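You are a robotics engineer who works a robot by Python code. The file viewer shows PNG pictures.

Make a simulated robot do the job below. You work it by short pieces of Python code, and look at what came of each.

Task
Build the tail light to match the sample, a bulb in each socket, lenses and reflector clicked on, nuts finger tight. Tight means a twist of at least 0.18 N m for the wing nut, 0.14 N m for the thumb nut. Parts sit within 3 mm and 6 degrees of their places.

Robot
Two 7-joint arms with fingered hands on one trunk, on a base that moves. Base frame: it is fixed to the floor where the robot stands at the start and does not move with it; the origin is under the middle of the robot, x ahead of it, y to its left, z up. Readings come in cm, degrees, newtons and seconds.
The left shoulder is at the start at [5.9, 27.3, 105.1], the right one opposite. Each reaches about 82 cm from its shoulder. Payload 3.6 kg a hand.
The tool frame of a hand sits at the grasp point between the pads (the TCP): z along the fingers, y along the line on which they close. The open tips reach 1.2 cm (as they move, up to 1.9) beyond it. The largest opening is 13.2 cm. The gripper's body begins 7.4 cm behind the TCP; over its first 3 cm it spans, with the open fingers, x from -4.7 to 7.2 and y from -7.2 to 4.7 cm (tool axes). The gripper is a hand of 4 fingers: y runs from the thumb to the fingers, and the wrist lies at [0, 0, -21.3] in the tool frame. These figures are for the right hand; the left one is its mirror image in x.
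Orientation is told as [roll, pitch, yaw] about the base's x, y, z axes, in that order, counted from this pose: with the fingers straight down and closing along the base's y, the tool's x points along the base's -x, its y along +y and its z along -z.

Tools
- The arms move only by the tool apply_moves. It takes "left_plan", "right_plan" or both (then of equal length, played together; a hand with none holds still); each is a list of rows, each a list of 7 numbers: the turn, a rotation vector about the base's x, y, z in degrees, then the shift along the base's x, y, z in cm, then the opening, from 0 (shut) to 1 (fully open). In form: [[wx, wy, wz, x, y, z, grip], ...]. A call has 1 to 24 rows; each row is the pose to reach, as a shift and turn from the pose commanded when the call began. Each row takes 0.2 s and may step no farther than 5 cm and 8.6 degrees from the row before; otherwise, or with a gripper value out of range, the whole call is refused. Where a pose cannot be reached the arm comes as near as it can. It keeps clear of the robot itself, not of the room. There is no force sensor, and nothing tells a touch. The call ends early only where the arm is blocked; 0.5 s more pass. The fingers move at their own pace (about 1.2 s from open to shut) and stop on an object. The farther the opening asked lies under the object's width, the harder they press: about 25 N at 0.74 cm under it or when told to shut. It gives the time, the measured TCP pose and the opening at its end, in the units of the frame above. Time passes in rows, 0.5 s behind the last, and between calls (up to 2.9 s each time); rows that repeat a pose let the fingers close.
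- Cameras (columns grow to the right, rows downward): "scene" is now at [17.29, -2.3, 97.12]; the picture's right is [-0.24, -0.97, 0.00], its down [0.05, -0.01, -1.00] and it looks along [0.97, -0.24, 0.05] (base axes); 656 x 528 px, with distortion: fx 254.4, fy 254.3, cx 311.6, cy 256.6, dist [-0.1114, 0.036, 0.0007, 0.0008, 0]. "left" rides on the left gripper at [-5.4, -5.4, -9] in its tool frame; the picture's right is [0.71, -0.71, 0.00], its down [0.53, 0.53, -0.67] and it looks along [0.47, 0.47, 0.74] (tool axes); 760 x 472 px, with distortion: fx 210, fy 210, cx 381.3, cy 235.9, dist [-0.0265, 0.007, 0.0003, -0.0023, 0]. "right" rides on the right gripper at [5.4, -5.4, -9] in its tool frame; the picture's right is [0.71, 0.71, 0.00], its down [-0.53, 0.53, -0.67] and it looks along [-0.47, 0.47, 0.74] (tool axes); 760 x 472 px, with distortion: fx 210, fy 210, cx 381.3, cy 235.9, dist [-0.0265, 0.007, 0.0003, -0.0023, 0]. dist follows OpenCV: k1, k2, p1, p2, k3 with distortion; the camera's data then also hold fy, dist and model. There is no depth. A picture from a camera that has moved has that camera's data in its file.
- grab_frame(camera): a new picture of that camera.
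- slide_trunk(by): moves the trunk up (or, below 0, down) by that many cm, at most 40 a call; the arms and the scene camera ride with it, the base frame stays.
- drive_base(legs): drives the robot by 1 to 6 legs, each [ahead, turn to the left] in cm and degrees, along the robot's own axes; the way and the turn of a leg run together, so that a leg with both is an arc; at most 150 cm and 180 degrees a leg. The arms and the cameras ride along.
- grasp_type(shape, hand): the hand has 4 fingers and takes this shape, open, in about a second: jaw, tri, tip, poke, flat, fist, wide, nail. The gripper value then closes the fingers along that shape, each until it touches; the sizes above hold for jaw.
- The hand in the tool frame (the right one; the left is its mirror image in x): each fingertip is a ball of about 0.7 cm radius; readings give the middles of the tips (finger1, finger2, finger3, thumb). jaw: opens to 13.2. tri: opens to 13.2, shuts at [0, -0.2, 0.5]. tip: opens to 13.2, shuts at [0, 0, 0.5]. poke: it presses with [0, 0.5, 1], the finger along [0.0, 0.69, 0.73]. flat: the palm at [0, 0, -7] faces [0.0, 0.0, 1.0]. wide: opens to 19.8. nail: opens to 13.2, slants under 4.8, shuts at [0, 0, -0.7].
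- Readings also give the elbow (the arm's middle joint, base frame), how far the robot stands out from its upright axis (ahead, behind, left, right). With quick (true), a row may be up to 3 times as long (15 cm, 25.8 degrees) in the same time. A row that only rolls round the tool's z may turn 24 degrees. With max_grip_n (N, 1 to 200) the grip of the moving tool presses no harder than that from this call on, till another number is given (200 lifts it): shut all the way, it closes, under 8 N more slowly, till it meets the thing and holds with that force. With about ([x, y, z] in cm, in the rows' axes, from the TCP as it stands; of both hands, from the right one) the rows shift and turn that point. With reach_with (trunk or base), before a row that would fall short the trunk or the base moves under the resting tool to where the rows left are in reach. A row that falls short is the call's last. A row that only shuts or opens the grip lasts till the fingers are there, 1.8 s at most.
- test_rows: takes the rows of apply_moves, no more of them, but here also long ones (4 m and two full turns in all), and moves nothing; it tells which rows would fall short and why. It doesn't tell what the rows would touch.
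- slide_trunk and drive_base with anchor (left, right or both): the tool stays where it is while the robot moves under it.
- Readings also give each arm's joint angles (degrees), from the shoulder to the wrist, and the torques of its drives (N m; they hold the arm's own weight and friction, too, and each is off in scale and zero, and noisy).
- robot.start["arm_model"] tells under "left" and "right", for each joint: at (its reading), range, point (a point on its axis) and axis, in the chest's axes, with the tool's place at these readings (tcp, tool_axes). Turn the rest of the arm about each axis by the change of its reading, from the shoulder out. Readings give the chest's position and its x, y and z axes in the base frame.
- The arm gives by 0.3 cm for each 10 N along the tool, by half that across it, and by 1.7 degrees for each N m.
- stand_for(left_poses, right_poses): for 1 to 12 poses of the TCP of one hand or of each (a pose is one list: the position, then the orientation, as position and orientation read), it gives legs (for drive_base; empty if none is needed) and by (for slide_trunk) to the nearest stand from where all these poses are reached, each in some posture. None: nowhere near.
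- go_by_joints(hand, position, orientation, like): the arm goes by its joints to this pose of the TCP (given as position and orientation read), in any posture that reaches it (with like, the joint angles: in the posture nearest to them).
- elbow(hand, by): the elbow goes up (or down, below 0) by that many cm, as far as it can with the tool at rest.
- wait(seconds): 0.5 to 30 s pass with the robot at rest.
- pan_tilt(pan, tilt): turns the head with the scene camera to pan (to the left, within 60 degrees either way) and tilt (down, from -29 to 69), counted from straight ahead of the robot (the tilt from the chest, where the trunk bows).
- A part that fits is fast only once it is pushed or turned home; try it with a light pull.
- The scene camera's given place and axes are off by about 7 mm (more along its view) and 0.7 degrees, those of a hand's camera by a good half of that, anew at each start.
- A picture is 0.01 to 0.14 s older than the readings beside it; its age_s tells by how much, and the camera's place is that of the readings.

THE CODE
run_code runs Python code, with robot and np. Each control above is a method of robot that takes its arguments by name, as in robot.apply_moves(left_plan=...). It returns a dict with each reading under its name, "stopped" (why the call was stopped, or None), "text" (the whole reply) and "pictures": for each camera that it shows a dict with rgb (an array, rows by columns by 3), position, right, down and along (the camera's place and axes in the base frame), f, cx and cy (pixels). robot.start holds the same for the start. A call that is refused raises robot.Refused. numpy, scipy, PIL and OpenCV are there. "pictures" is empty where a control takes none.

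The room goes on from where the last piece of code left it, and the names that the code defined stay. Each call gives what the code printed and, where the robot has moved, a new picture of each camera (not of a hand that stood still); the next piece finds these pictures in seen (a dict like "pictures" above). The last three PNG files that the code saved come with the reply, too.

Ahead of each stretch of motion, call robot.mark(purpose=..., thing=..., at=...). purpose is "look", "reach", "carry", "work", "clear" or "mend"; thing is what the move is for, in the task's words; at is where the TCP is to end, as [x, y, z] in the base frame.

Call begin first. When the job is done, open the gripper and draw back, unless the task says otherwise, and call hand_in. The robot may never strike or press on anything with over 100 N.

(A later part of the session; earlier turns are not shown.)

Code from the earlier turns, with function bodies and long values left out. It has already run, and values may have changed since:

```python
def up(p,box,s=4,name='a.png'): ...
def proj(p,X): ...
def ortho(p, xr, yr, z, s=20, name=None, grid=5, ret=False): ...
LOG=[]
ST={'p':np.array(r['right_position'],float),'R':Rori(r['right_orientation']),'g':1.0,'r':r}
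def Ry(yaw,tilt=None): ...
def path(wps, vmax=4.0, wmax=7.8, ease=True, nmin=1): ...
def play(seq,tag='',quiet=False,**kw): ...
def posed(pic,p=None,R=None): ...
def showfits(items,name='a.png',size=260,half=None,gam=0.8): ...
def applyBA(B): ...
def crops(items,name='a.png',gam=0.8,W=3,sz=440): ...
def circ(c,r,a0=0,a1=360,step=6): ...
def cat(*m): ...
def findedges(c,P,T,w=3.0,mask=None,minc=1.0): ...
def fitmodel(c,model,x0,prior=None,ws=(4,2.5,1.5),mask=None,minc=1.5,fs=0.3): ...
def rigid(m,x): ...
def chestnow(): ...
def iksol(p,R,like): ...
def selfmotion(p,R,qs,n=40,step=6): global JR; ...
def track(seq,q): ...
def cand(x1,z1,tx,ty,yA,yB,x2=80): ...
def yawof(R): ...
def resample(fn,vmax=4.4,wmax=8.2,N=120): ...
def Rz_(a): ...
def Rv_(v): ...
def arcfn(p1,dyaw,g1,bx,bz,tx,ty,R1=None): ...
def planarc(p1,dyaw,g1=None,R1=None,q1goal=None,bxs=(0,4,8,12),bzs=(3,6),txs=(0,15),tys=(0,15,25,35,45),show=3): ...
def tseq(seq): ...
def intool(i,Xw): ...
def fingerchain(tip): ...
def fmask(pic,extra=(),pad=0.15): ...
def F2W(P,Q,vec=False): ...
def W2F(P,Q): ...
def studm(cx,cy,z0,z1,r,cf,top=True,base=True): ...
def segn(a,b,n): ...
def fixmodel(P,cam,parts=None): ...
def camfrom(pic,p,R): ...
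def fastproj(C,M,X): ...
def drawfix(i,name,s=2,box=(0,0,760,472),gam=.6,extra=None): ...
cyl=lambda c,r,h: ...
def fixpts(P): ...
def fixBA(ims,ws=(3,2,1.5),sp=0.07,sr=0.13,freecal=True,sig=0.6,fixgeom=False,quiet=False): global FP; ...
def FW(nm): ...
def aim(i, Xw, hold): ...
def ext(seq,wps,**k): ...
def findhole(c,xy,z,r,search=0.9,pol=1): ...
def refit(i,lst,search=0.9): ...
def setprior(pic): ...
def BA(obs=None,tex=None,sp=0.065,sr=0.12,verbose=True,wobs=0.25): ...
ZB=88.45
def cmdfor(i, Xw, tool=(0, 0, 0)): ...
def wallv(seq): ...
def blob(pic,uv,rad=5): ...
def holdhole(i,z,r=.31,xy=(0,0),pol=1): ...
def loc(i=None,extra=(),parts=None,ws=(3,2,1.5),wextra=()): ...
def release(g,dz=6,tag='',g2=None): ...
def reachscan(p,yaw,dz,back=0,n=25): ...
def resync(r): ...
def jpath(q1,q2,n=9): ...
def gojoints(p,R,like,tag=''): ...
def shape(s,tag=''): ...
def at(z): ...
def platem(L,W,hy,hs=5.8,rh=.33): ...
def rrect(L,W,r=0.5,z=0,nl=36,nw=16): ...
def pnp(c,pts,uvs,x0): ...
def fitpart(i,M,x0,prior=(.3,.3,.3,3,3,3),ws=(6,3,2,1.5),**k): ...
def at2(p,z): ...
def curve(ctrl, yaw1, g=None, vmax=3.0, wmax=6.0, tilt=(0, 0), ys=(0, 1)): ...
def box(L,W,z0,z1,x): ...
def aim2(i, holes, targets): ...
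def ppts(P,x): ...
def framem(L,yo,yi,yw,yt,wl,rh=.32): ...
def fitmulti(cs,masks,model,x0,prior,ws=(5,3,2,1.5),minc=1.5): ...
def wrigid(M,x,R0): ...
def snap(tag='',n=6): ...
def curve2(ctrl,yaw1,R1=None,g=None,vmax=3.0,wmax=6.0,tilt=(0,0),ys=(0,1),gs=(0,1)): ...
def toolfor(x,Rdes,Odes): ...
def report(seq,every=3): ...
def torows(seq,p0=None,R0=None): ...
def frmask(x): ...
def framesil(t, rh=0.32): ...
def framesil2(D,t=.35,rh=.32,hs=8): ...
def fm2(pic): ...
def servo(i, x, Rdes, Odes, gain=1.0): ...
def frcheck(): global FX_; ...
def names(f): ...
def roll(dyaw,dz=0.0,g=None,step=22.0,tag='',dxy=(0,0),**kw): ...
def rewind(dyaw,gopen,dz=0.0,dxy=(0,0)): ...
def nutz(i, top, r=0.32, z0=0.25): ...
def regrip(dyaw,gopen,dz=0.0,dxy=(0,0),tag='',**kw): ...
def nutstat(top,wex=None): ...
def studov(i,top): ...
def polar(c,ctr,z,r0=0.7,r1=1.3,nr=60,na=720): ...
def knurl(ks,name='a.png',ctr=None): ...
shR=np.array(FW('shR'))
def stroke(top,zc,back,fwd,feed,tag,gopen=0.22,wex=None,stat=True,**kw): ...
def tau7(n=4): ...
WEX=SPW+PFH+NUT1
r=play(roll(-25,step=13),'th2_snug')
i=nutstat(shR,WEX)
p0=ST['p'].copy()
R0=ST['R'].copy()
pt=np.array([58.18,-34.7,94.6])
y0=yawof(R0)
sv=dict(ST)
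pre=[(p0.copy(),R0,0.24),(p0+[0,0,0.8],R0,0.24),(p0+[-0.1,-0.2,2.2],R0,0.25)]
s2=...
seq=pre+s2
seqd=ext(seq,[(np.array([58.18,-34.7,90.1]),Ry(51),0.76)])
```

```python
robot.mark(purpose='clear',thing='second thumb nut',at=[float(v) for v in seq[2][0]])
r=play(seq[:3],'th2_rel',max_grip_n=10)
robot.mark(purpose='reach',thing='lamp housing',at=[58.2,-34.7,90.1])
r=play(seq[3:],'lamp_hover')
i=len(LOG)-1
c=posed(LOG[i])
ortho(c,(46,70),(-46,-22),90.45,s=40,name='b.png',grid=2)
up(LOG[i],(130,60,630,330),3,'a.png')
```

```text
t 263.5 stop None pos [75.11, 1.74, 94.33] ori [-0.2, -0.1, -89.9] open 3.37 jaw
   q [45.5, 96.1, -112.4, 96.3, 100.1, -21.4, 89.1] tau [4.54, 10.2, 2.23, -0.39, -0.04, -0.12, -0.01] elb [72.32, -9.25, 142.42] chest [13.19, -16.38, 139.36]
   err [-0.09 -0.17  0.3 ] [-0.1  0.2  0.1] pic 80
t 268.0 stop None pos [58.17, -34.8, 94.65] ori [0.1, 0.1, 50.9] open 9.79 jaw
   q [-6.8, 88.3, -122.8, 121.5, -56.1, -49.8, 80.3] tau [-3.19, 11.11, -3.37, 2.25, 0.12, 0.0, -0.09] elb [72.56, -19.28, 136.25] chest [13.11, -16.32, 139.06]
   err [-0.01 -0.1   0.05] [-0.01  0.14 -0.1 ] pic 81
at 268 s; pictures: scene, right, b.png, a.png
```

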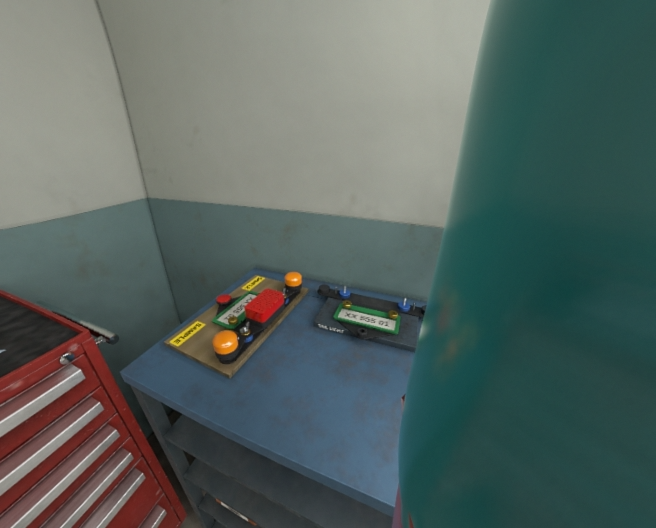

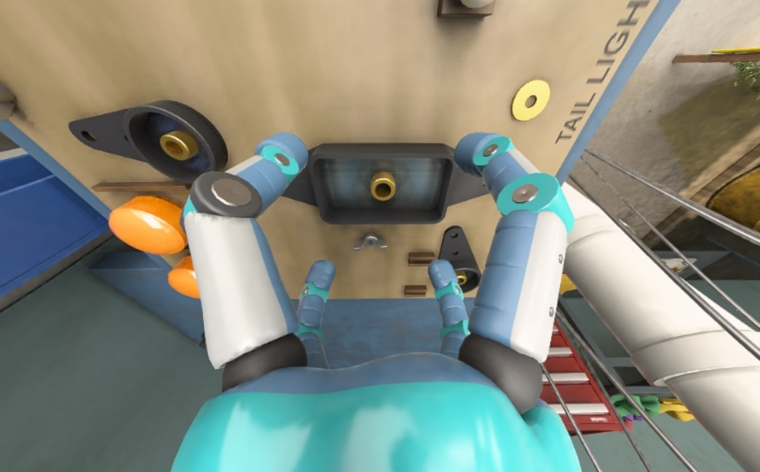

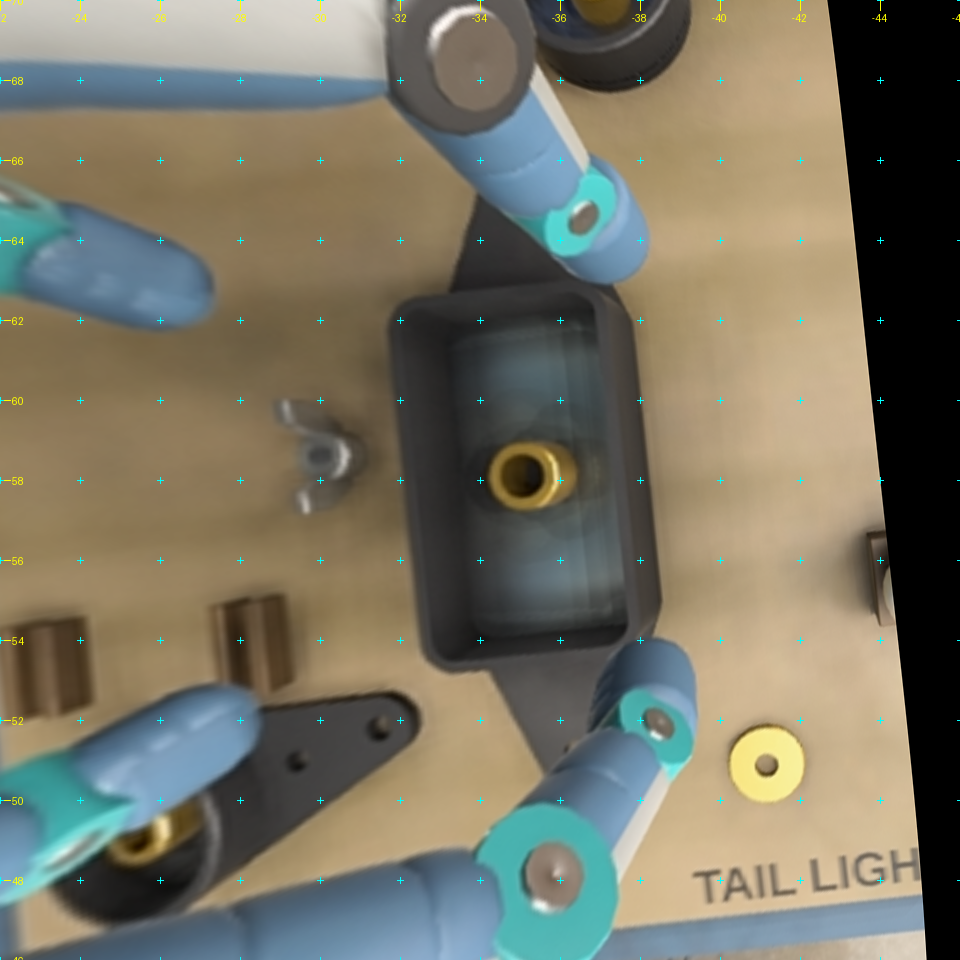

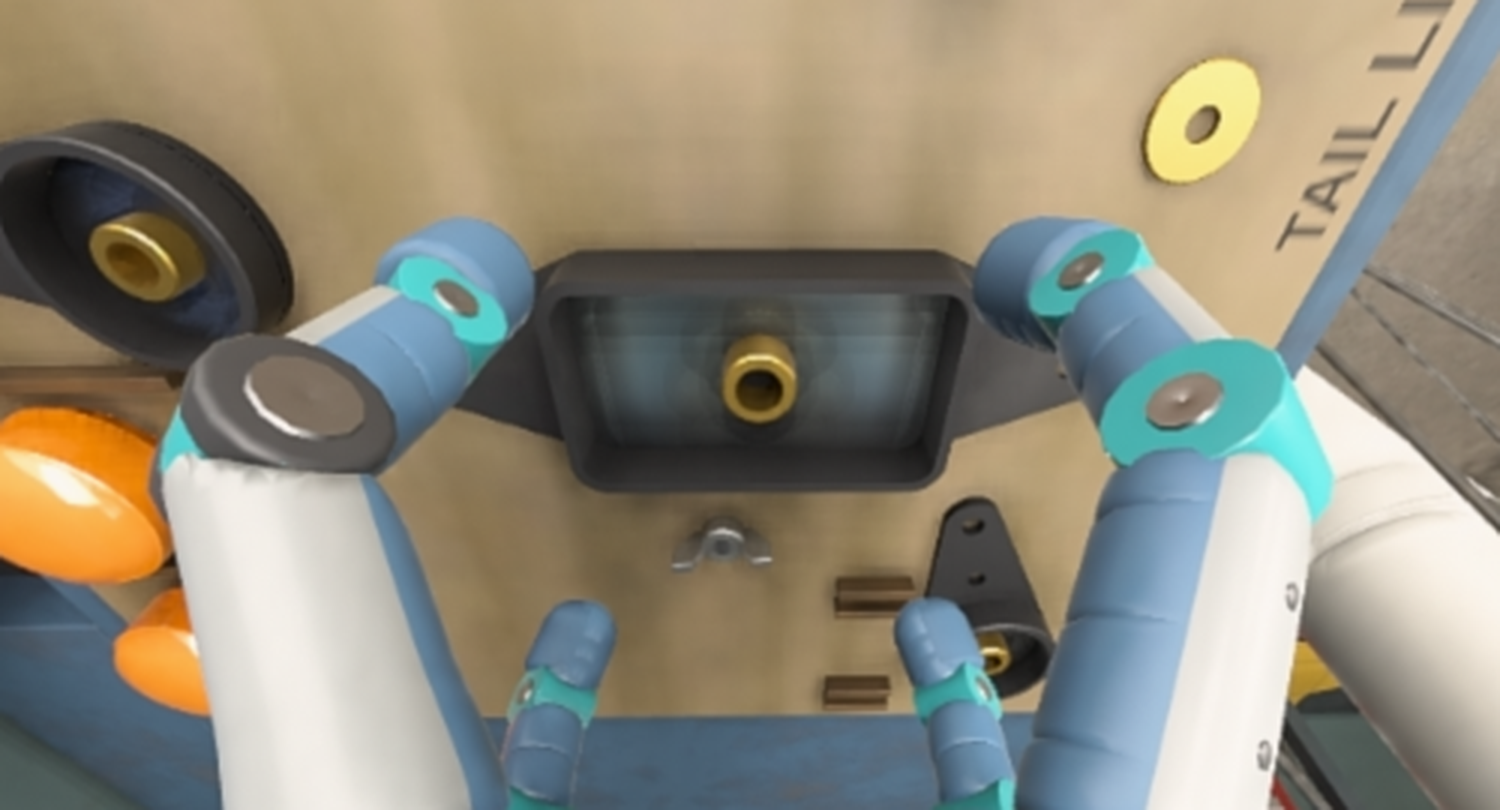

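```python
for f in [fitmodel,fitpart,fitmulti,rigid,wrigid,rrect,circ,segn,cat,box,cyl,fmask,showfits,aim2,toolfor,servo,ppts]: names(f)
m=rrect(9.4,5.5,0.8,0);print(type(m),[np.shape(a) for a in m]);print(m[0][:2],m[1][:2])
m=circ((0,0,0),1);print(m[0][:2],m[1][:2])
m=segn((0,0,0),(1,0,0),3);print(m)
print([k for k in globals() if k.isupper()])
```

```text
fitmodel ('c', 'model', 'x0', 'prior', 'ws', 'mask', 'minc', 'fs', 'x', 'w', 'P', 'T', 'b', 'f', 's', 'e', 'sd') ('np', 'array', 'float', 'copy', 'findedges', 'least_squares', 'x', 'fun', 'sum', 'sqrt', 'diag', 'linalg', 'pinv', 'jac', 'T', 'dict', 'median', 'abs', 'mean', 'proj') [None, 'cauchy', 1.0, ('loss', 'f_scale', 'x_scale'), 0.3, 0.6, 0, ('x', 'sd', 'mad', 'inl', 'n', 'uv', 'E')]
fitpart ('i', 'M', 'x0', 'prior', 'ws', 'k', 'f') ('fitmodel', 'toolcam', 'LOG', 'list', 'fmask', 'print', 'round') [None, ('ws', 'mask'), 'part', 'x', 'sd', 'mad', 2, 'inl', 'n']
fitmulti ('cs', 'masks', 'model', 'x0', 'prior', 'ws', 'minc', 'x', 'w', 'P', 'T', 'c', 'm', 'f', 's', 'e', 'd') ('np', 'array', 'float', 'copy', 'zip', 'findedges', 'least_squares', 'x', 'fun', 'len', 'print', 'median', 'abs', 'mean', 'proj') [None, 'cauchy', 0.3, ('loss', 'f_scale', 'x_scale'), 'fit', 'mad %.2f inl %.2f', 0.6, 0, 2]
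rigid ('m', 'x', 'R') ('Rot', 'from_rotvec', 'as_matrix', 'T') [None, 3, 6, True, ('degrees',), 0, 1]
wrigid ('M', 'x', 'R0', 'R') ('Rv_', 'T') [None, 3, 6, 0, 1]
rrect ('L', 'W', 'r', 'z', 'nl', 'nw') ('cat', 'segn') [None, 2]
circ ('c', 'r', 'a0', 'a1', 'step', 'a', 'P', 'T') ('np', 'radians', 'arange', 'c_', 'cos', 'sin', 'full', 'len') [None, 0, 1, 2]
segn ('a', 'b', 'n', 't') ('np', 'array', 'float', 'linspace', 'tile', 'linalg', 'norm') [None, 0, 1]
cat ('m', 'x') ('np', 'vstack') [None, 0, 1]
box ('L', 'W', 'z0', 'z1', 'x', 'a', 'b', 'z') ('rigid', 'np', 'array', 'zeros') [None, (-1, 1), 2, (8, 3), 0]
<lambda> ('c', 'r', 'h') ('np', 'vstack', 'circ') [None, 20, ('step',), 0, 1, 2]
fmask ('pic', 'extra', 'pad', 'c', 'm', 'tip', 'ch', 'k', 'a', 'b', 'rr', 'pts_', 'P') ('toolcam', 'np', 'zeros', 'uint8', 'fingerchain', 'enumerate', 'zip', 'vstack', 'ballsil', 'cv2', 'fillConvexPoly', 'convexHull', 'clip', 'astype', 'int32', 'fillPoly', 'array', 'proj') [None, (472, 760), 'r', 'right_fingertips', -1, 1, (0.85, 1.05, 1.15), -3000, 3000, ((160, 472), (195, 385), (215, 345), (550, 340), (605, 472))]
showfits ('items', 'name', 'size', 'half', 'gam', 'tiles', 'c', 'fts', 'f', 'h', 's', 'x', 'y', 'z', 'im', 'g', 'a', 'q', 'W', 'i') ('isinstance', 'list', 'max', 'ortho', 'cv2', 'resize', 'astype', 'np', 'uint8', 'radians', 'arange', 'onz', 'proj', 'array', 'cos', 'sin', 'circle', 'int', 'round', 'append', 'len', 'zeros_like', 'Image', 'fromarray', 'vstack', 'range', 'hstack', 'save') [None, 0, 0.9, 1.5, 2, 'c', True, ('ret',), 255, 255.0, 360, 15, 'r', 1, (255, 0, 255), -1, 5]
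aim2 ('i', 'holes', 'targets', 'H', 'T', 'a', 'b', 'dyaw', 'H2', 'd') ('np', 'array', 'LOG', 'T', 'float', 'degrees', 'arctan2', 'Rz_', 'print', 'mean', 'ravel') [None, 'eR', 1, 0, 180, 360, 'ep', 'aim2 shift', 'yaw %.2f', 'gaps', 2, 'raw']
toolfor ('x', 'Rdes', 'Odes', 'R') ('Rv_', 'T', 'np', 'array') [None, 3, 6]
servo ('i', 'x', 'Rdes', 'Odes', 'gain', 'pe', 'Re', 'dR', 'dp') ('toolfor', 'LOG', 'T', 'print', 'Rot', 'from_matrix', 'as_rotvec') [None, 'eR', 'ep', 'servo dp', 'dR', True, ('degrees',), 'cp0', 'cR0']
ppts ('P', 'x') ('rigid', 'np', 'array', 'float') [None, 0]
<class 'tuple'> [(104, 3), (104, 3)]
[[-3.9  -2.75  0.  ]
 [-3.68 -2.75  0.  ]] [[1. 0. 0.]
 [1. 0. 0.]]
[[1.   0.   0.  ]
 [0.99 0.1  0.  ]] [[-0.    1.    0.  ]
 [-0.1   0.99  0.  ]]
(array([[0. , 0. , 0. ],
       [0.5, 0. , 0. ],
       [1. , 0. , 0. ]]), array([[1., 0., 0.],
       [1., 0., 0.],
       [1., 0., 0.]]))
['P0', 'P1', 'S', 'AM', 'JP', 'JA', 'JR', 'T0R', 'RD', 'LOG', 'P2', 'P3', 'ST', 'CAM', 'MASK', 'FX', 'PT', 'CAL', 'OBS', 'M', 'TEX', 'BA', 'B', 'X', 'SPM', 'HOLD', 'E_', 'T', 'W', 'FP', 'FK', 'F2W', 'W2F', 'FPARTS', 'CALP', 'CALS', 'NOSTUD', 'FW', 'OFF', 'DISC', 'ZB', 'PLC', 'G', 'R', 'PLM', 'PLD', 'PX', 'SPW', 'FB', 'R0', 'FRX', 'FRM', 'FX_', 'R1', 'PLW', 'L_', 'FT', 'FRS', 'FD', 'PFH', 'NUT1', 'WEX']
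at 268 s; pictures: none, as the robot has not moved
```

```python
X=np.array([58.18,-34.7,89.5])
for i in range(len(LOG)):
    c=posed(LOG[i]);d=X-c['position']
    if d@c['along']<1: continue
    uv=np.array(proj(c,X)).ravel()
    el=np.degrees(np.arctan2(-d[2],np.hypot(d[0],d[1])))
    if 40<uv[0]<720 and 20<uv[1]<400 and np.linalg.norm(d)<28: print(i,LOG[i]['tag'],uv.round(0),round(np.linalg.norm(d),1),round(el),round(np.degrees(np.arctan2(d[1],d[0]))))
```

```text
4 partsB [434.  33.] 16.5 79 47
5 sp1_hover [459.  57.] 12.1 74 30
6 sp1_grip [487.  59.] 9.7 69 31
7 sp1_lift [438.  53.] 16.6 78 31
13 sp2_hover [159. 219.] 22.5 33 90
14 sp2_grip [126. 246.] 20.4 27 90
15 sp2_lift [192. 192.] 23.8 40 90
22 nail_open [402. 265.] 27.1 40 -121
23 plate_hover [417. 303.] 22.9 29 -118
24 plate_down [418. 325.] 21.9 24 -118
25 plate_touch [418. 327.] 21.8 24 -118
26 plate_pinch [419. 329.] 21.7 23 -118
27 plate_touch2 [413. 330.] 22.1 23 -120
28 plate_pinch2 [414. 334.] 21.9 22 -120
29 plate_pinch3 [414. 335.] 21.9 22 -120
30 plate_lift1 [412. 317.] 22.6 26 -120
31 plate_lift2 [407. 273.] 25.6 37 -120
32 plate_set [420. 323.] 21.8 25 -118
33 plate_pinch4 [421. 336.] 22.1 22 -119
34 plate_lift3 [413. 276.] 25.5 36 -119
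35 plate_pinch5 [421. 334.] 21.8 22 -120
36 plate_lift4 [418. 323.] 22.3 25 -120
52 th1_hover [617. 127.] 18.6 42 169
53 th1_grip [693. 146.] 16.6 33 169
81 lamp_hover [381. 187.] 15.8 61 96
at 268 s; pictures: none, as the robot has not moved
```

```python
def rrect2(L,W,r,z,nl=24,nw=12):
    m=[rrect(L,W,r,z,nl,nw)]
    for sx,sy,a in ((1,1,0),(-1,1,90),(-1,-1,180),(1,-1,270)):
        m.append(circ((sx*(L/2-r),sy*(W/2-r),z),r,a+15,a+90,30))
    return cat(*m)
def lampM(d,parts='ois'):
    L,W,r,h,t,hs,rs,rh,he,e=d
    m=[]
    if 'o' in parts: m.append(rrect2(L,W,r,h))
    if 'i' in parts: m.append(rrect2(L-2*t,W-2*t,max(r-t,0.1),h))
    if 's' in parts: m+= [circ((0,0,hs),rh,0,360,15)]
    if 'e' in parts: m+= [circ((e,0,he),0.33,0,360,20),circ((-e,0,he),0.33,0,360,20)]
    return cat(*m)
def drawm(items,name,gam=0.6,sz=660,W=2):
    crops([(LOG[k],uv,h,[proj(posed(LOG[k]),P) for P in Ps]) for k,uv,h,Ps in items],name,gam=gam,W=W,sz=sz)
d0=[9.4,5.7,0.8,2.0,0.3,1.5,0.85,0.58,0.3,8.0]
x0=[58.12,-34.75,ZB,0,0,6]
P=rigid(lampM(d0,'oise'),x0)[0]
drawm([(81,(381,187),95,[P]),(52,(617,127),150,[P]),(5,(459,100),200,[P]),(7,(438,80),150,[P])],'a.png')
```

```text
at 268 s; pictures: a.png
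```

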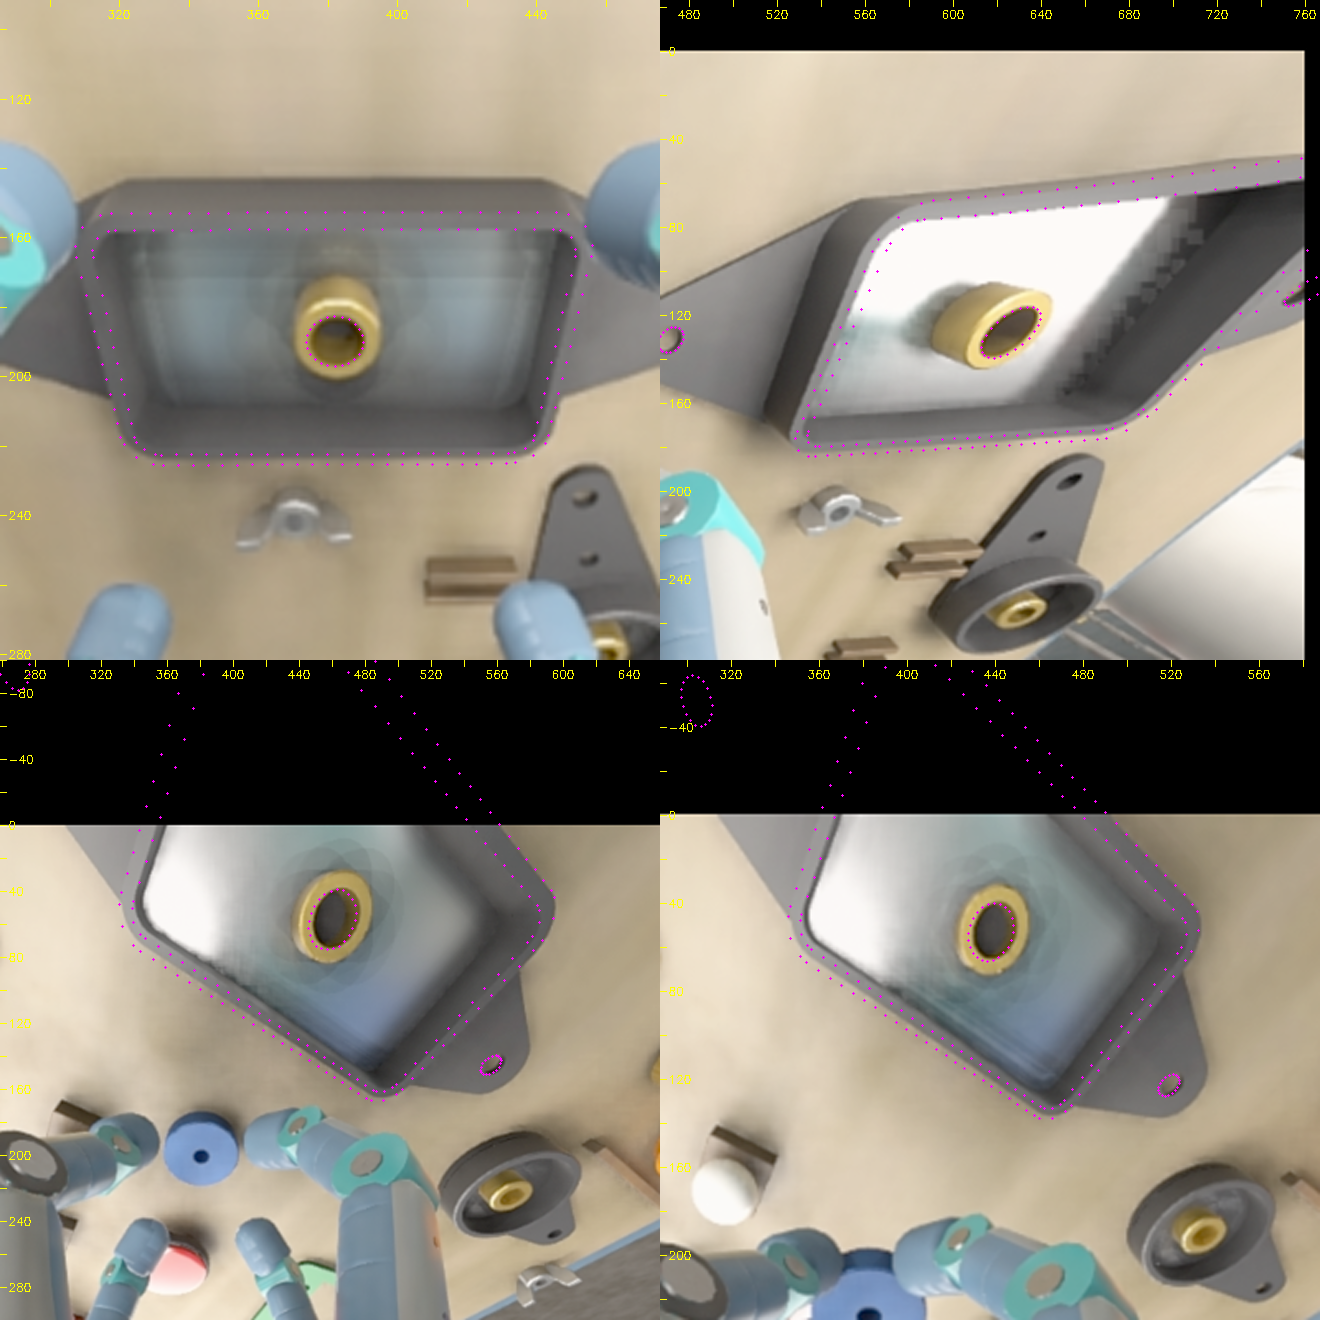

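```python
c=posed(LOG[81])
f=findhole(c,(58.12,-34.75),89.95,0.58,0.4,pol=1);print(f['c'],f['r'])
p=cmdfor(81,[58.13,-34.76,90.15]);print(p)
R=Ry(51)
seq=path([(p,R,0.74)],vmax=1.8)
seq+= [(p.copy(),R.copy(),0.0)]
r=play(seq,'lamp_grip',max_grip_n=8)
print(r['right_fingertips'])
i=len(LOG)-1
up(LOG[i],(130,100,630,370),3,'a.png')
```

```text
[ 58.08 -34.76  89.95] 0.5721915393843824
[ 58.11 -34.75  90.23]
t 270.4 stop None pos [57.96, -34.96, 90.45] ori [0.2, 0.0, 50.8] open 7.97 jaw
   q [-7.1, 81.2, -120.0, 114.5, -52.1, -48.9, 81.0] tau [-3.85, 10.06, -3.38, 1.92, 0.09, -0.04, -0.03] elb [71.84, -19.78, 132.26] chest [13.1, -16.31, 139.06]
   err [-0.15 -0.21  0.22] [ 0.13  0.16 -0.2 ] pic 82
[[4.65, -0.01, 0.54], [-0.01, 4.57, 0.5], [-4.46, -0.04, 0.5], [0.0, -4.83, 0.5]]
at 270 s; pictures: scene, right, a.png
```

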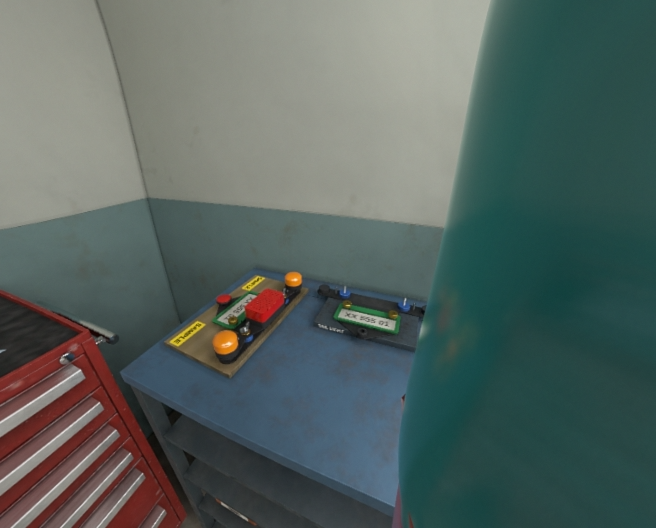

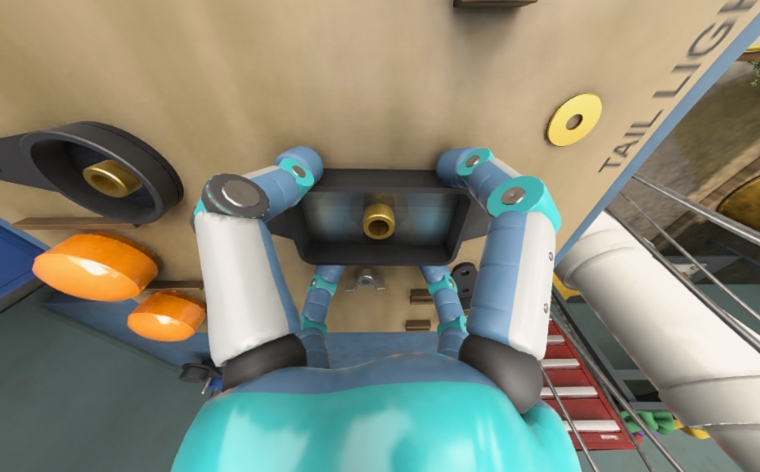

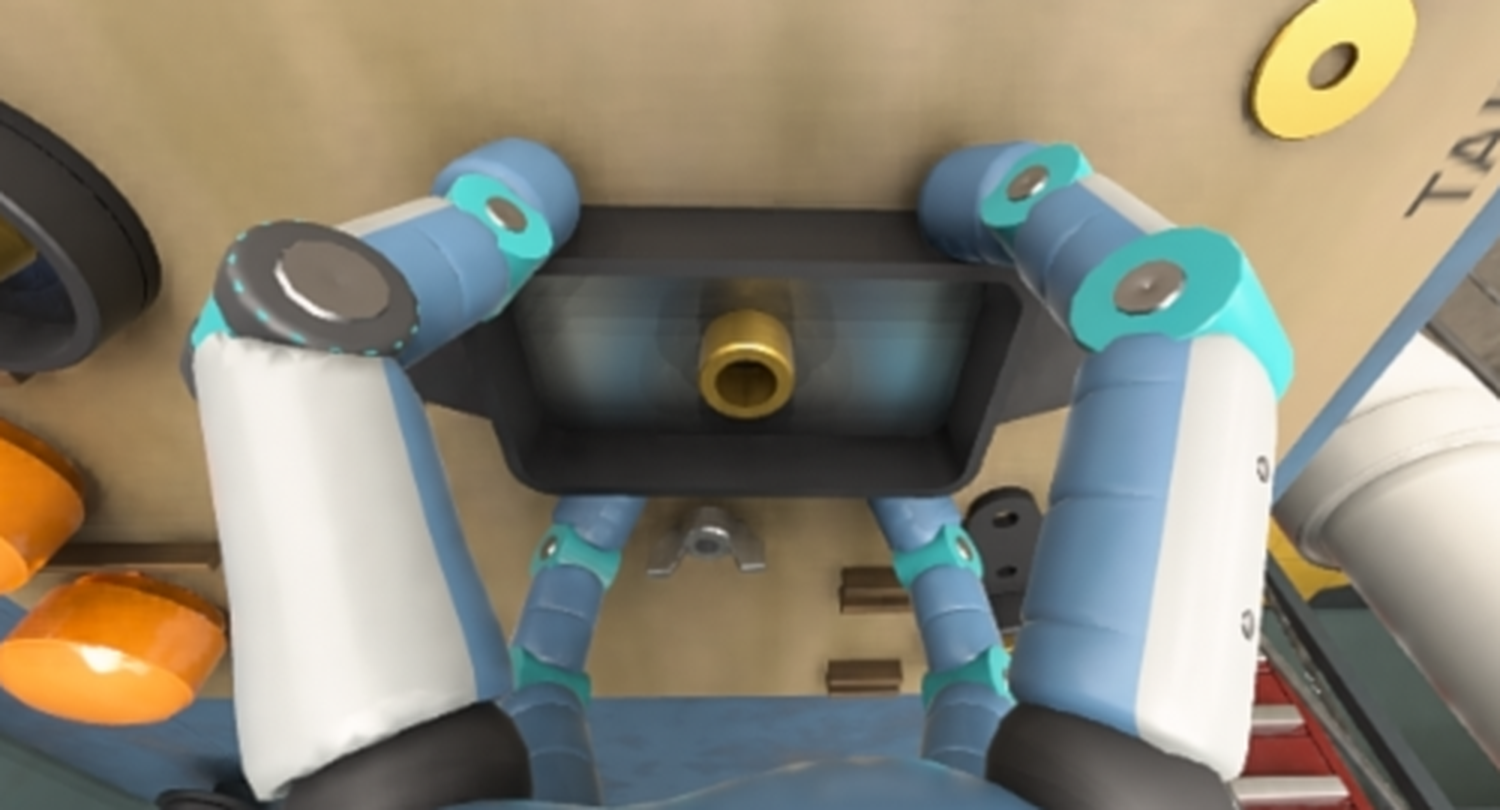

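```python
ks=[81,52,53,5,7]
cs=[posed(LOG[k]) for k in ks];ms=[fmask(LOG[k]) for k in ks]
def mod(x):
    d=[x[3],x[4],x[5],x[6],x[7],x[8],0.85,x[9],x[10],x[11]]
    return rigid(lampM(d,'oise'),[x[0],x[1],ZB,0,0,x[2]])
x0=np.array([58.12,-34.78,6,9.4,5.55,0.8,2.0,0.28,1.5,0.57,0.28,8.0])
fx=fitmulti(cs,ms,mod,x0,[0.3,0.3,2,0.3,0.3,0.2,0.3,0.1,0.2,0.05,0.1,0.02],ws=(3,2,1.5,1.2))
print(fx)
xx=fx if isinstance(fx,np.ndarray) else fx['x']
P=mod(xx)[0]
drawm([(81,(381,187),95,[P]),(52,(617,127),150,[P]),(5,(459,100),150,[P]),(82,(381,215),110,[P])],'a.png')
```

```text
,
       [531.47, 169.25],
       [530.8 , 171.63],
       [531.6 , 175.54],
       [534.91, 177.58],
       [670.88, 169.16],
       [677.85, 166.39],
       [684.76, 161.85],
       [578.98,  78.05],
       [571.36,  82.56],
       [565.15,  89.63],
       [614.03, 128.6 ],
       [612.6 , 131.46],
       [612.01, 134.03],
       [612.26, 136.15],
       [613.33, 137.7 ],
       [615.14, 138.59],
       [617.58, 138.77],
       [620.49, 138.23],
       [623.7 , 137.  ],
       [627.01, 135.14],
       [630.22, 132.76],
       [633.11, 130.01],
       [635.49, 127.07],
       [637.17, 124.12],
       [638.02, 121.38],
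       [637.94, 119.06],
       [636.93, 117.32],
       [635.05, 116.32],
       [632.42, 116.12],
       [629.26, 116.76],
       [625.8 , 118.16],
       [622.31, 120.22],
       [619.05, 122.78],
       [616.23, 125.64],
       [464.8 , 131.33],
       [464.79, 133.3 ],
       [465.43, 134.97],
       [466.66, 136.14],
       [468.31, 136.7 ],
       [470.2 , 136.58],
       [472.11, 135.78],
       [473.82, 134.41],
       [475.12, 132.61],
       [475.87, 130.6 ],
       [475.94, 128.6 ],
       [475.34, 126.87],
       [474.12, 125.63],
       [472.42, 125.03],
       [470.47, 125.16],
       [468.5 , 126.  ],
       [466.77, 127.44],
       [465.49, 129.3 ],
       [751.01, 111.34],
       [749.92, 113.31],
       [750.09, 114.66],
       [751.48, 115.22],
       [753.94, 114.95]]), array([[754.81,  60.79],
       [740.86,  62.81],
       [727.38,  64.66],
       [714.31,  66.37],
       [701.62,  67.96],
       [689.25,  69.43],
       [677.16,  70.79],
       [747.4 , 204.07],
       [739.  , 204.59],
       [730.76, 205.09],
       [722.67, 205.58],
       [714.72, 206.07],
       [706.89, 206.54],
       [699.18, 207.  ],
       [691.57, 207.45],
       [684.05, 207.9 ],
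       [676.62, 208.34],
       [669.26, 208.77],
       [661.97, 209.2 ],
       [654.75, 209.63],
       [647.58, 210.04],
       [640.45, 210.46],
       [633.37, 210.87],
       [626.33, 211.28],
       [619.32, 211.68],
       [612.34, 212.09],
       [605.39, 212.49],
       [598.45, 212.89],
       [591.53, 213.28],
       [584.63, 213.68],
       [577.75, 214.07],
       [626.09, 106.57],
       [619.17, 117.73],
       [612.73, 128.18],
       [606.7 , 138.01],
       [601.04, 147.27],
       [595.71, 156.01],
       [590.67, 164.29],
       [585.9 , 172.14],
       [581.37, 179.59],
       [577.07, 186.68],
       [572.96, 193.43],
       [569.05, 199.87],
       [567.19, 203.95],
       [567.73, 210.52],
       [573.41, 213.85],
       [754.01, 203.17],
       [668.24,  72.92],
       [648.61,  83.4 ],
       [631.92,  98.64],
       [754.83,  72.7 ],
       [741.37,  74.53],
       [728.35,  76.22],
       [715.72,  77.78],
       [703.44,  79.24],
       [691.46,  80.59],
       [679.74,  81.85],
       [668.26,  83.03],
       [746.84, 199.09],
       [738.28, 199.64],
       [729.89, 200.17],
       [721.65, 200.69],
       [713.56, 201.19],
       [705.59, 201.68],
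       [697.74, 202.17],
       [690.  , 202.64],
       [682.35, 203.1 ],
       [674.78, 203.56],
       [667.3 , 204.01],
       [659.88, 204.45],
       [652.53, 204.89],
       [645.23, 205.32],
       [637.99, 205.75],
       [630.78, 206.17],
       [623.61, 206.59],
       [616.48, 207.01],
       [609.37, 207.42],
       [602.29, 207.83],
       [595.22, 208.24],
       [588.18, 208.65],
       [581.15, 209.05],
       [635.17, 105.85],
       [627.9 , 117.08],
       [621.14, 127.59],
       [614.83, 137.46],
       [608.91, 146.75],
       [603.33, 155.53],
       [598.07, 163.83],
       [593.1 , 171.7 ],
       [588.38, 179.17],
       [579.62, 193.04],
       [575.54, 199.49],
       [574.24, 202.2 ],
       [574.49, 206.62],
       [578.24, 208.9 ],
       [662.66,  84.3 ],
       [650.16,  90.82],
       [639.16, 100.62],
       [691.35, 149.23],
       [688.42, 152.8 ],
       [686.76, 155.98],
       [686.41, 158.57],
       [687.37, 160.44],
       [689.55, 161.49],
       [692.82, 161.66],
       [697.  , 160.94],
       [701.86, 159.35],
       [707.13, 156.99],
       [712.51, 153.97],
       [717.64, 150.47],
       [722.19, 146.7 ],
       [725.79, 142.92],
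       [728.13, 139.4 ],
       [728.98, 136.42],
       [728.21, 134.23],
       [725.85, 133.01],
       [722.08, 132.87],
       [717.23, 133.8 ],
       [711.69, 135.73],
       [705.93, 138.47],
       [700.37, 141.81],
       [695.41, 145.48],
       [491.3 , 151.19],
       [491.09, 153.55],
       [491.73, 155.54],
       [493.16, 156.94],
       [495.18, 157.6 ],
       [497.57, 157.45],
       [500.06, 156.51],
       [502.36, 154.87],
       [504.21, 152.72],
       [505.37, 150.3 ],
       [505.69, 147.9 ],
       [505.12, 145.82],
       [503.71, 144.32],
       [501.62, 143.59],
       [499.12, 143.75],
       [496.54, 144.77],
       [494.19, 146.51],
       [492.37, 148.75]]), array([[358.44,  83.43],
       [379.63,  97.1 ],
       [504.61, 156.87],
       [577.41,  79.75],
       [582.64,  73.35],
       [328.98,  41.63],
       [483.44, 164.6 ],
       [491.9 , 164.53],
       [500.72, 160.3 ],
       [409.32, 107.44],
       [427.48, 119.62],
       [444.4 , 131.03],
       [455.05, 138.25],
       [465.23, 145.18],
       [470.15, 148.53],
       [580.14,  49.8 ],
       [581.38,  61.52],
       [581.73,  52.91],
       [492.24, 159.22],
       [498.14, 156.35],
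       [469.2 ,  65.77],
       [471.37,  61.61],
       [472.75,  57.07],
       [473.22,  52.42],
       [471.24,  44.15],
       [468.89,  41.15],
       [465.8 ,  39.26],
       [462.22,  38.63],
       [458.42,  39.33],
       [448.5 ,  48.23],
       [445.39,  57.31],
       [445.23,  61.84],
       [446.  ,  65.97],
       [449.97,  72.05],
       [456.2 ,  74.19],
       [459.69,  73.6 ],
       [463.16,  71.94],
       [466.4 ,  69.28],
       [559.07, 147.81],
       [562.12, 142.07],
       [561.7 , 140.51],
       [560.56, 139.49],
       [558.84, 139.15],
       [556.74, 139.52],
       [554.54, 140.55],
       [552.52, 142.12],
       [551.24, 150.31],
       [552.92, 150.64],
       [554.94, 150.29],
       [557.07, 149.31]]), array([[399.37,  95.73],
       [497.56,   9.96],
       [519.52,  32.87],
       [476.17, 130.18],
       [479.94, 125.42],
       [483.8 , 120.53],
       [530.77,  54.36],
       [345.51,  53.2 ],
       [460.28, 136.64],
       [466.85, 136.59],
       [473.41, 133.05],
       [392.44,  84.11],
       [483.44,   7.91],
       [488.2 ,  12.72],
       [492.86,  17.43],
       [497.42,  22.04],
       [506.26,  30.99],
       [510.54,  35.33],
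       [514.74,  39.59],
       [518.84,  43.76],
       [522.87,  47.85],
       [472.96, 127.83],
       [476.7 , 123.  ],
       [480.55, 118.04],
       [484.51, 112.95],
       [492.76, 102.31],
       [522.73,  63.12],
       [524.33,  50.07],
       [353.85,  57.29],
       [466.76, 132.14],
       [471.13, 129.75],
       [445.09,  59.48],
       [446.48,  56.43],
       [447.28,  53.11],
       [447.41,  49.75],
       [446.85,  46.57],
       [443.81,  41.67],
       [441.52,  40.34],
       [438.94,  39.9 ],
       [436.25,  40.4 ],
       [433.65,  41.8 ],
       [428.16,  49.97],
       [428.22,  59.67],
       [429.52,  62.23],
       [435.94,  65.73],
       [438.48,  65.29],
       [440.95,  64.05],
       [443.2 ,  62.07],
       [521.71, 125.22],
       [522.82, 123.66],
       [523.47, 121.99],
       [523.56, 120.41],
       [523.08, 119.11],
       [522.08, 118.25],
       [520.68, 117.96],
       [519.06, 118.27],
       [517.42, 119.13],
       [515.97, 120.44],
       [514.87, 122.03],
       [515.72, 127.32],
       [517.08, 127.6 ],
       [518.66, 127.31],
       [520.26, 126.49]])])
Traceback (most recent call last):
  File "code139", line 9, in <module>
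    xx=fx if isinstance(fx,np.ndarray) else fx['x']
                                            ~~^^^^^
TypeError: tuple indices must be integers or slices, not str
at 270 s; pictures: none, as the robot has not moved
```

```python
xx=fx[0];print(xx)
P=mod(xx)[0]
drawm([(81,(381,187),95,[P]),(52,(617,127),150,[P]),(5,(459,100),150,[P]),(82,(381,215),110,[P])],'a.png')
LD=[xx[3],xx[4],xx[5],xx[6],xx[7],xx[8],0.85,xx[9],xx[10],8.0]
```

```text
[ 58.1  -34.74   6.03   9.67   5.63   0.9    1.81   0.31   1.42   0.57   0.21   8.06]
at 270 s; pictures: a.png
```

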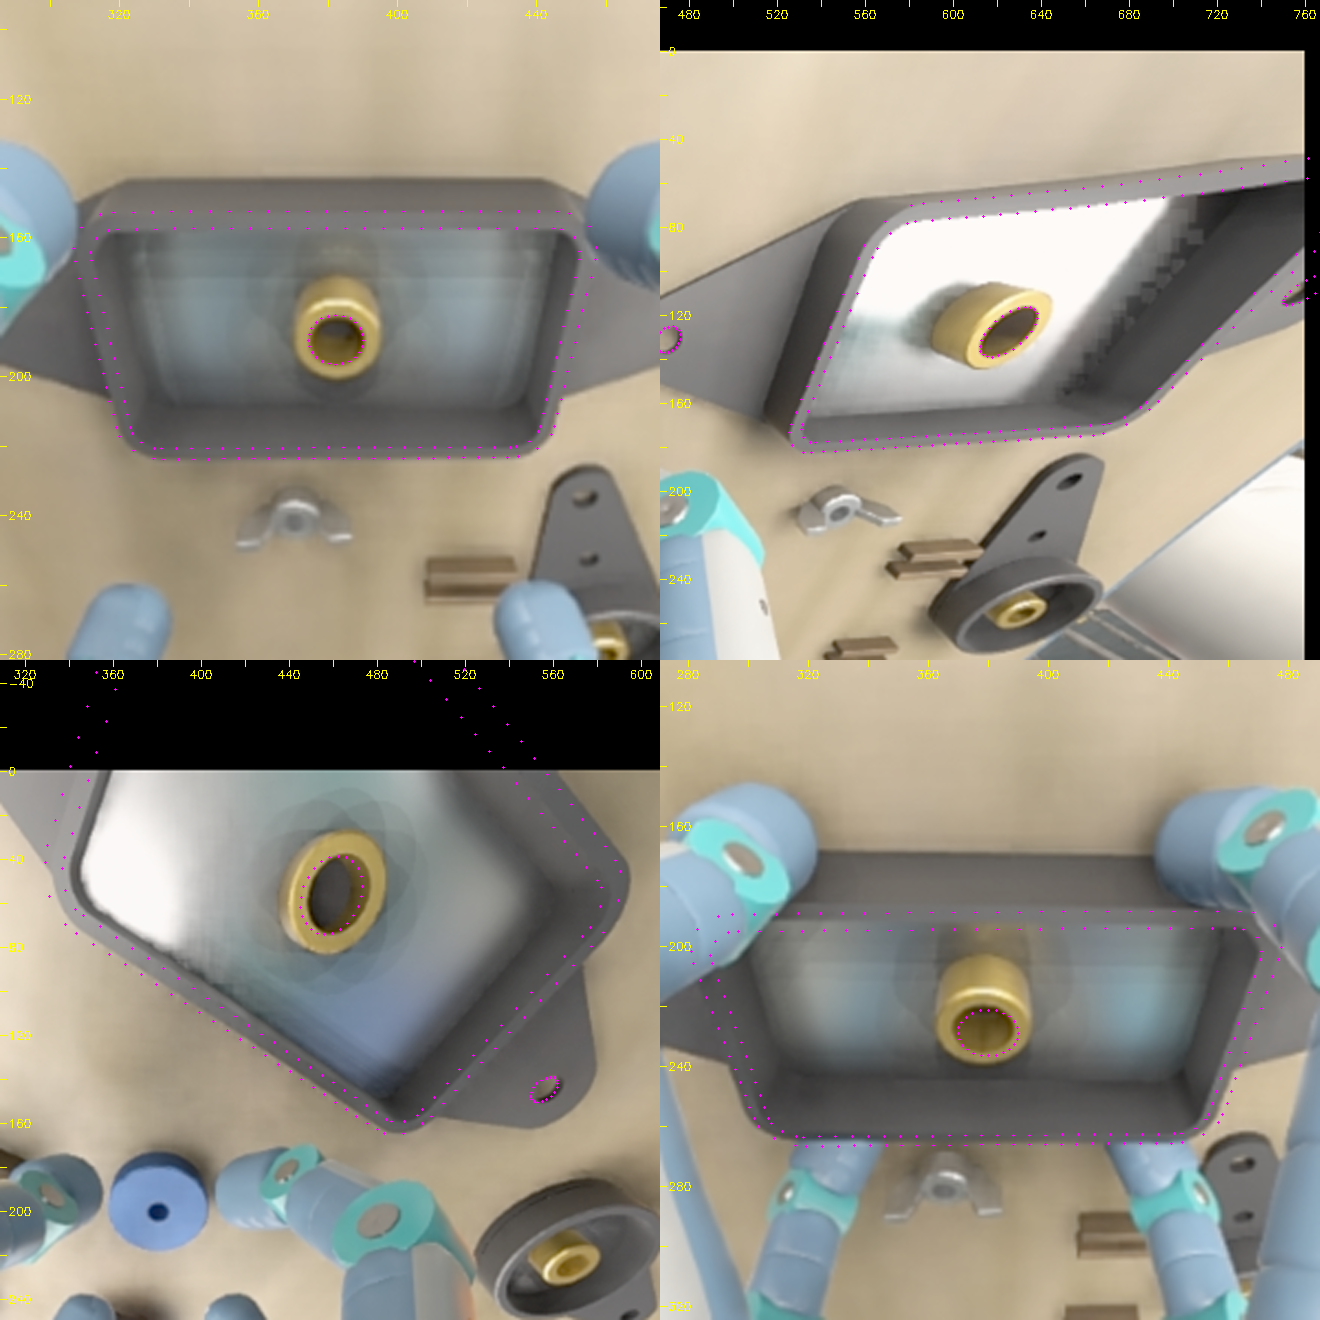

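```python
from scipy.optimize import least_squares
import inspect
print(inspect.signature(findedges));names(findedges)
def jointfit(ks,cams,masks,mod,x0,prior,ws=(3,2,1.5,1.2),minc=1.5,verbose=True):
    # mod(x,j) -> (P,T) for picture j, in the frame of cams[j]
    x0=np.array(x0,float);x=x0.copy();prior=np.array(prior,float)
    for w in ws:
        Es=[]
        for j,c in enumerate(cams):
            P,T=mod(x,j);Es.append(findedges(c,P,T,w,masks[j],minc))
        return Es
```

```text
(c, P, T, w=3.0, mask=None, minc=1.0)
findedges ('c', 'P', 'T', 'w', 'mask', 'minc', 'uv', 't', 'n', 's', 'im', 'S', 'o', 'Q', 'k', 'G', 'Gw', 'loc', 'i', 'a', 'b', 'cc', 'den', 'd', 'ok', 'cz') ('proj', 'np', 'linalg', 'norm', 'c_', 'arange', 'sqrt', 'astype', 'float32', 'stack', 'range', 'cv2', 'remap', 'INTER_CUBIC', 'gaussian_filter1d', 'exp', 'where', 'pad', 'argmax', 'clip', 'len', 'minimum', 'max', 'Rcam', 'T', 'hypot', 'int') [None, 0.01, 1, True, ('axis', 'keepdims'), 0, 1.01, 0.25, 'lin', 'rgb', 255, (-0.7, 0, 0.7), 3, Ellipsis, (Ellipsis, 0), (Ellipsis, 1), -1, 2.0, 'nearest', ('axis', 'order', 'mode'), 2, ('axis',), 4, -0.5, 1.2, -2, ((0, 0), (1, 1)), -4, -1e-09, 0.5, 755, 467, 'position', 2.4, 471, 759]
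at 270 s; pictures: none, as the robot has not moved
```

```python
P,T=mod(xx)
o=findedges(cs[0],P,T,2,ms[0],1.5)
print([(np.shape(a),np.asarray(a).dtype) for a in o],len(P))
for a in o: print(np.asarray(a)[:2])
print(proj(cs[0],P)[:2])
```

```text
[((228, 2), dtype('float64')), ((228, 2), dtype('float64')), ((228,), dtype('bool')), ((228,), dtype('float64'))] 228
[[445.89 152.95]
 [440.39 152.87]]
[[-0.  1.]
 [-0.  1.]]
[ True  True]
[4.49 4.92]
[[445.9  152.35]
 [440.4  152.34]]
at 270 s; pictures: none, as the robot has not moved
```

```python
def jointfit(cams,masks,mod,x0,prior,ws=(3,2,1.5,1.2),minc=1.5,verbose=True):
    x0=np.array(x0,float);x=x0.copy();prior=np.array(prior,float)
    for w in ws:
        Es=[]
        for j,c in enumerate(cams):
            P,T=mod(x,j);Es.append(findedges(c,P,T,w,masks[j],minc))
        def fun(x,split=False):
            o=[]
            for j,c in enumerate(cams):
                E,n,ok,_=Es[j];o.append(((proj(c,mod(x,j)[0][ok])-E[ok])*n[ok]).sum(1))
            if split: return o
            return np.concatenate(o+[0.3*(x-x0)/prior])
        s=least_squares(fun,x,loss='cauchy',f_scale=0.3,x_scale=prior);x=s.x
    sd=0.3*np.sqrt(np.diag(np.linalg.pinv(s.jac.T@s.jac)))
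    if verbose: print('  mad/inl/n',[(round(float(np.median(np.abs(e))),2),round(float(np.mean(np.abs(e)<0.6)),2),len(e)) for e in fun(x,True)])
    return x,sd
def lampM2(d,near=0,ears=True):
    L,W,r,h,t,hs,rs,rh,he=d
    m=[rrect2(L,W,r,h),rrect2(L-2*t,W-2*t,max(r-t,0.1),h),circ((0,0,hs),rh,0,360,15)]
    if near: 
        m.append(segn((-3,near*W/2,0),(3,near*W/2,0),20))
        m.append(circ((0,0,hs-0.05),rs,(90 if near<0 else 270)-90,(90 if near<0 else 270)+91,15))
    if ears: m+=[circ((8,0,he),0.33,0,360,20),circ((-8,0,he),0.33,0,360,20)]
    return cat(*m)
ks=[81,52,53,5,7,82]
cams=[posed(LOG[k]) for k in ks];ms=[fmask(LOG[k]) for k in ks]
def modj(x,j):
    d=x[3:12];o=x[12+3*j:15+3*j]
    yw=x[2]+(x[-1] if ks[j]==82 else 0)
    return rigid(lampM2(d,near=-1 if ks[j] in(81,82) else 0,ears=ks[j] not in (81,82)),[x[0]+o[0],x[1]+o[1],ZB+o[2],0,0,yw])
x0=np.r_[58.1,-34.74,6,9.5,5.6,0.85,1.9,0.3,1.45,0.88,0.57,0.25,np.zeros(18),0]
x0[12+15:12+18]=[0.06,-0.05,0]
pr=np.r_[0.3,0.3,2,0.3,0.3,0.2,0.3,0.1,0.2,0.1,0.05,0.1,np.full(18,0.08),2]
xj,sd=jointfit(cams,ms,modj,x0,pr,ws=(4,3,2,1.5,1.2))
print(xj[:12].round(3),sd[:12].round(3));print(xj[12:30].reshape(-1,3),xj[-1])
LD=xj[3:12].copy()
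drawm([(81,(381,187),95,[modj(xj,0)[0]]),(52,(617,127),150,[modj(xj,1)[0]]),(5,(459,100),150,[modj(xj,3)[0]]),(82,(381,215),110,[modj(xj,5)[0]])],'a.png')
```

```text
mad/inl/n [(0.11, 0.94, 202), (0.13, 0.96, 195), (0.12, 0.98, 139), (0.1, 0.99, 142), (0.1, 0.93, 155), (0.09, 0.99, 142)]
[ 58.17 -34.74   6.06   9.6    5.6    0.91   1.85   0.3    1.47   0.89   0.57   0.25] [0.04 0.05 0.02 0.01 0.   0.01 0.01 0.   0.01 0.01 0.   0.01]
[[-0.09 -0.   -0.01]
 [ 0.01 -0.02  0.03]
 [ 0.03 -0.02  0.01]
 [ 0.01  0.08  0.05]
 [ 0.02  0.09  0.04]
 [ 0.04 -0.17  0.05]] -1.3418040538365799
at 270 s; pictures: a.png
```

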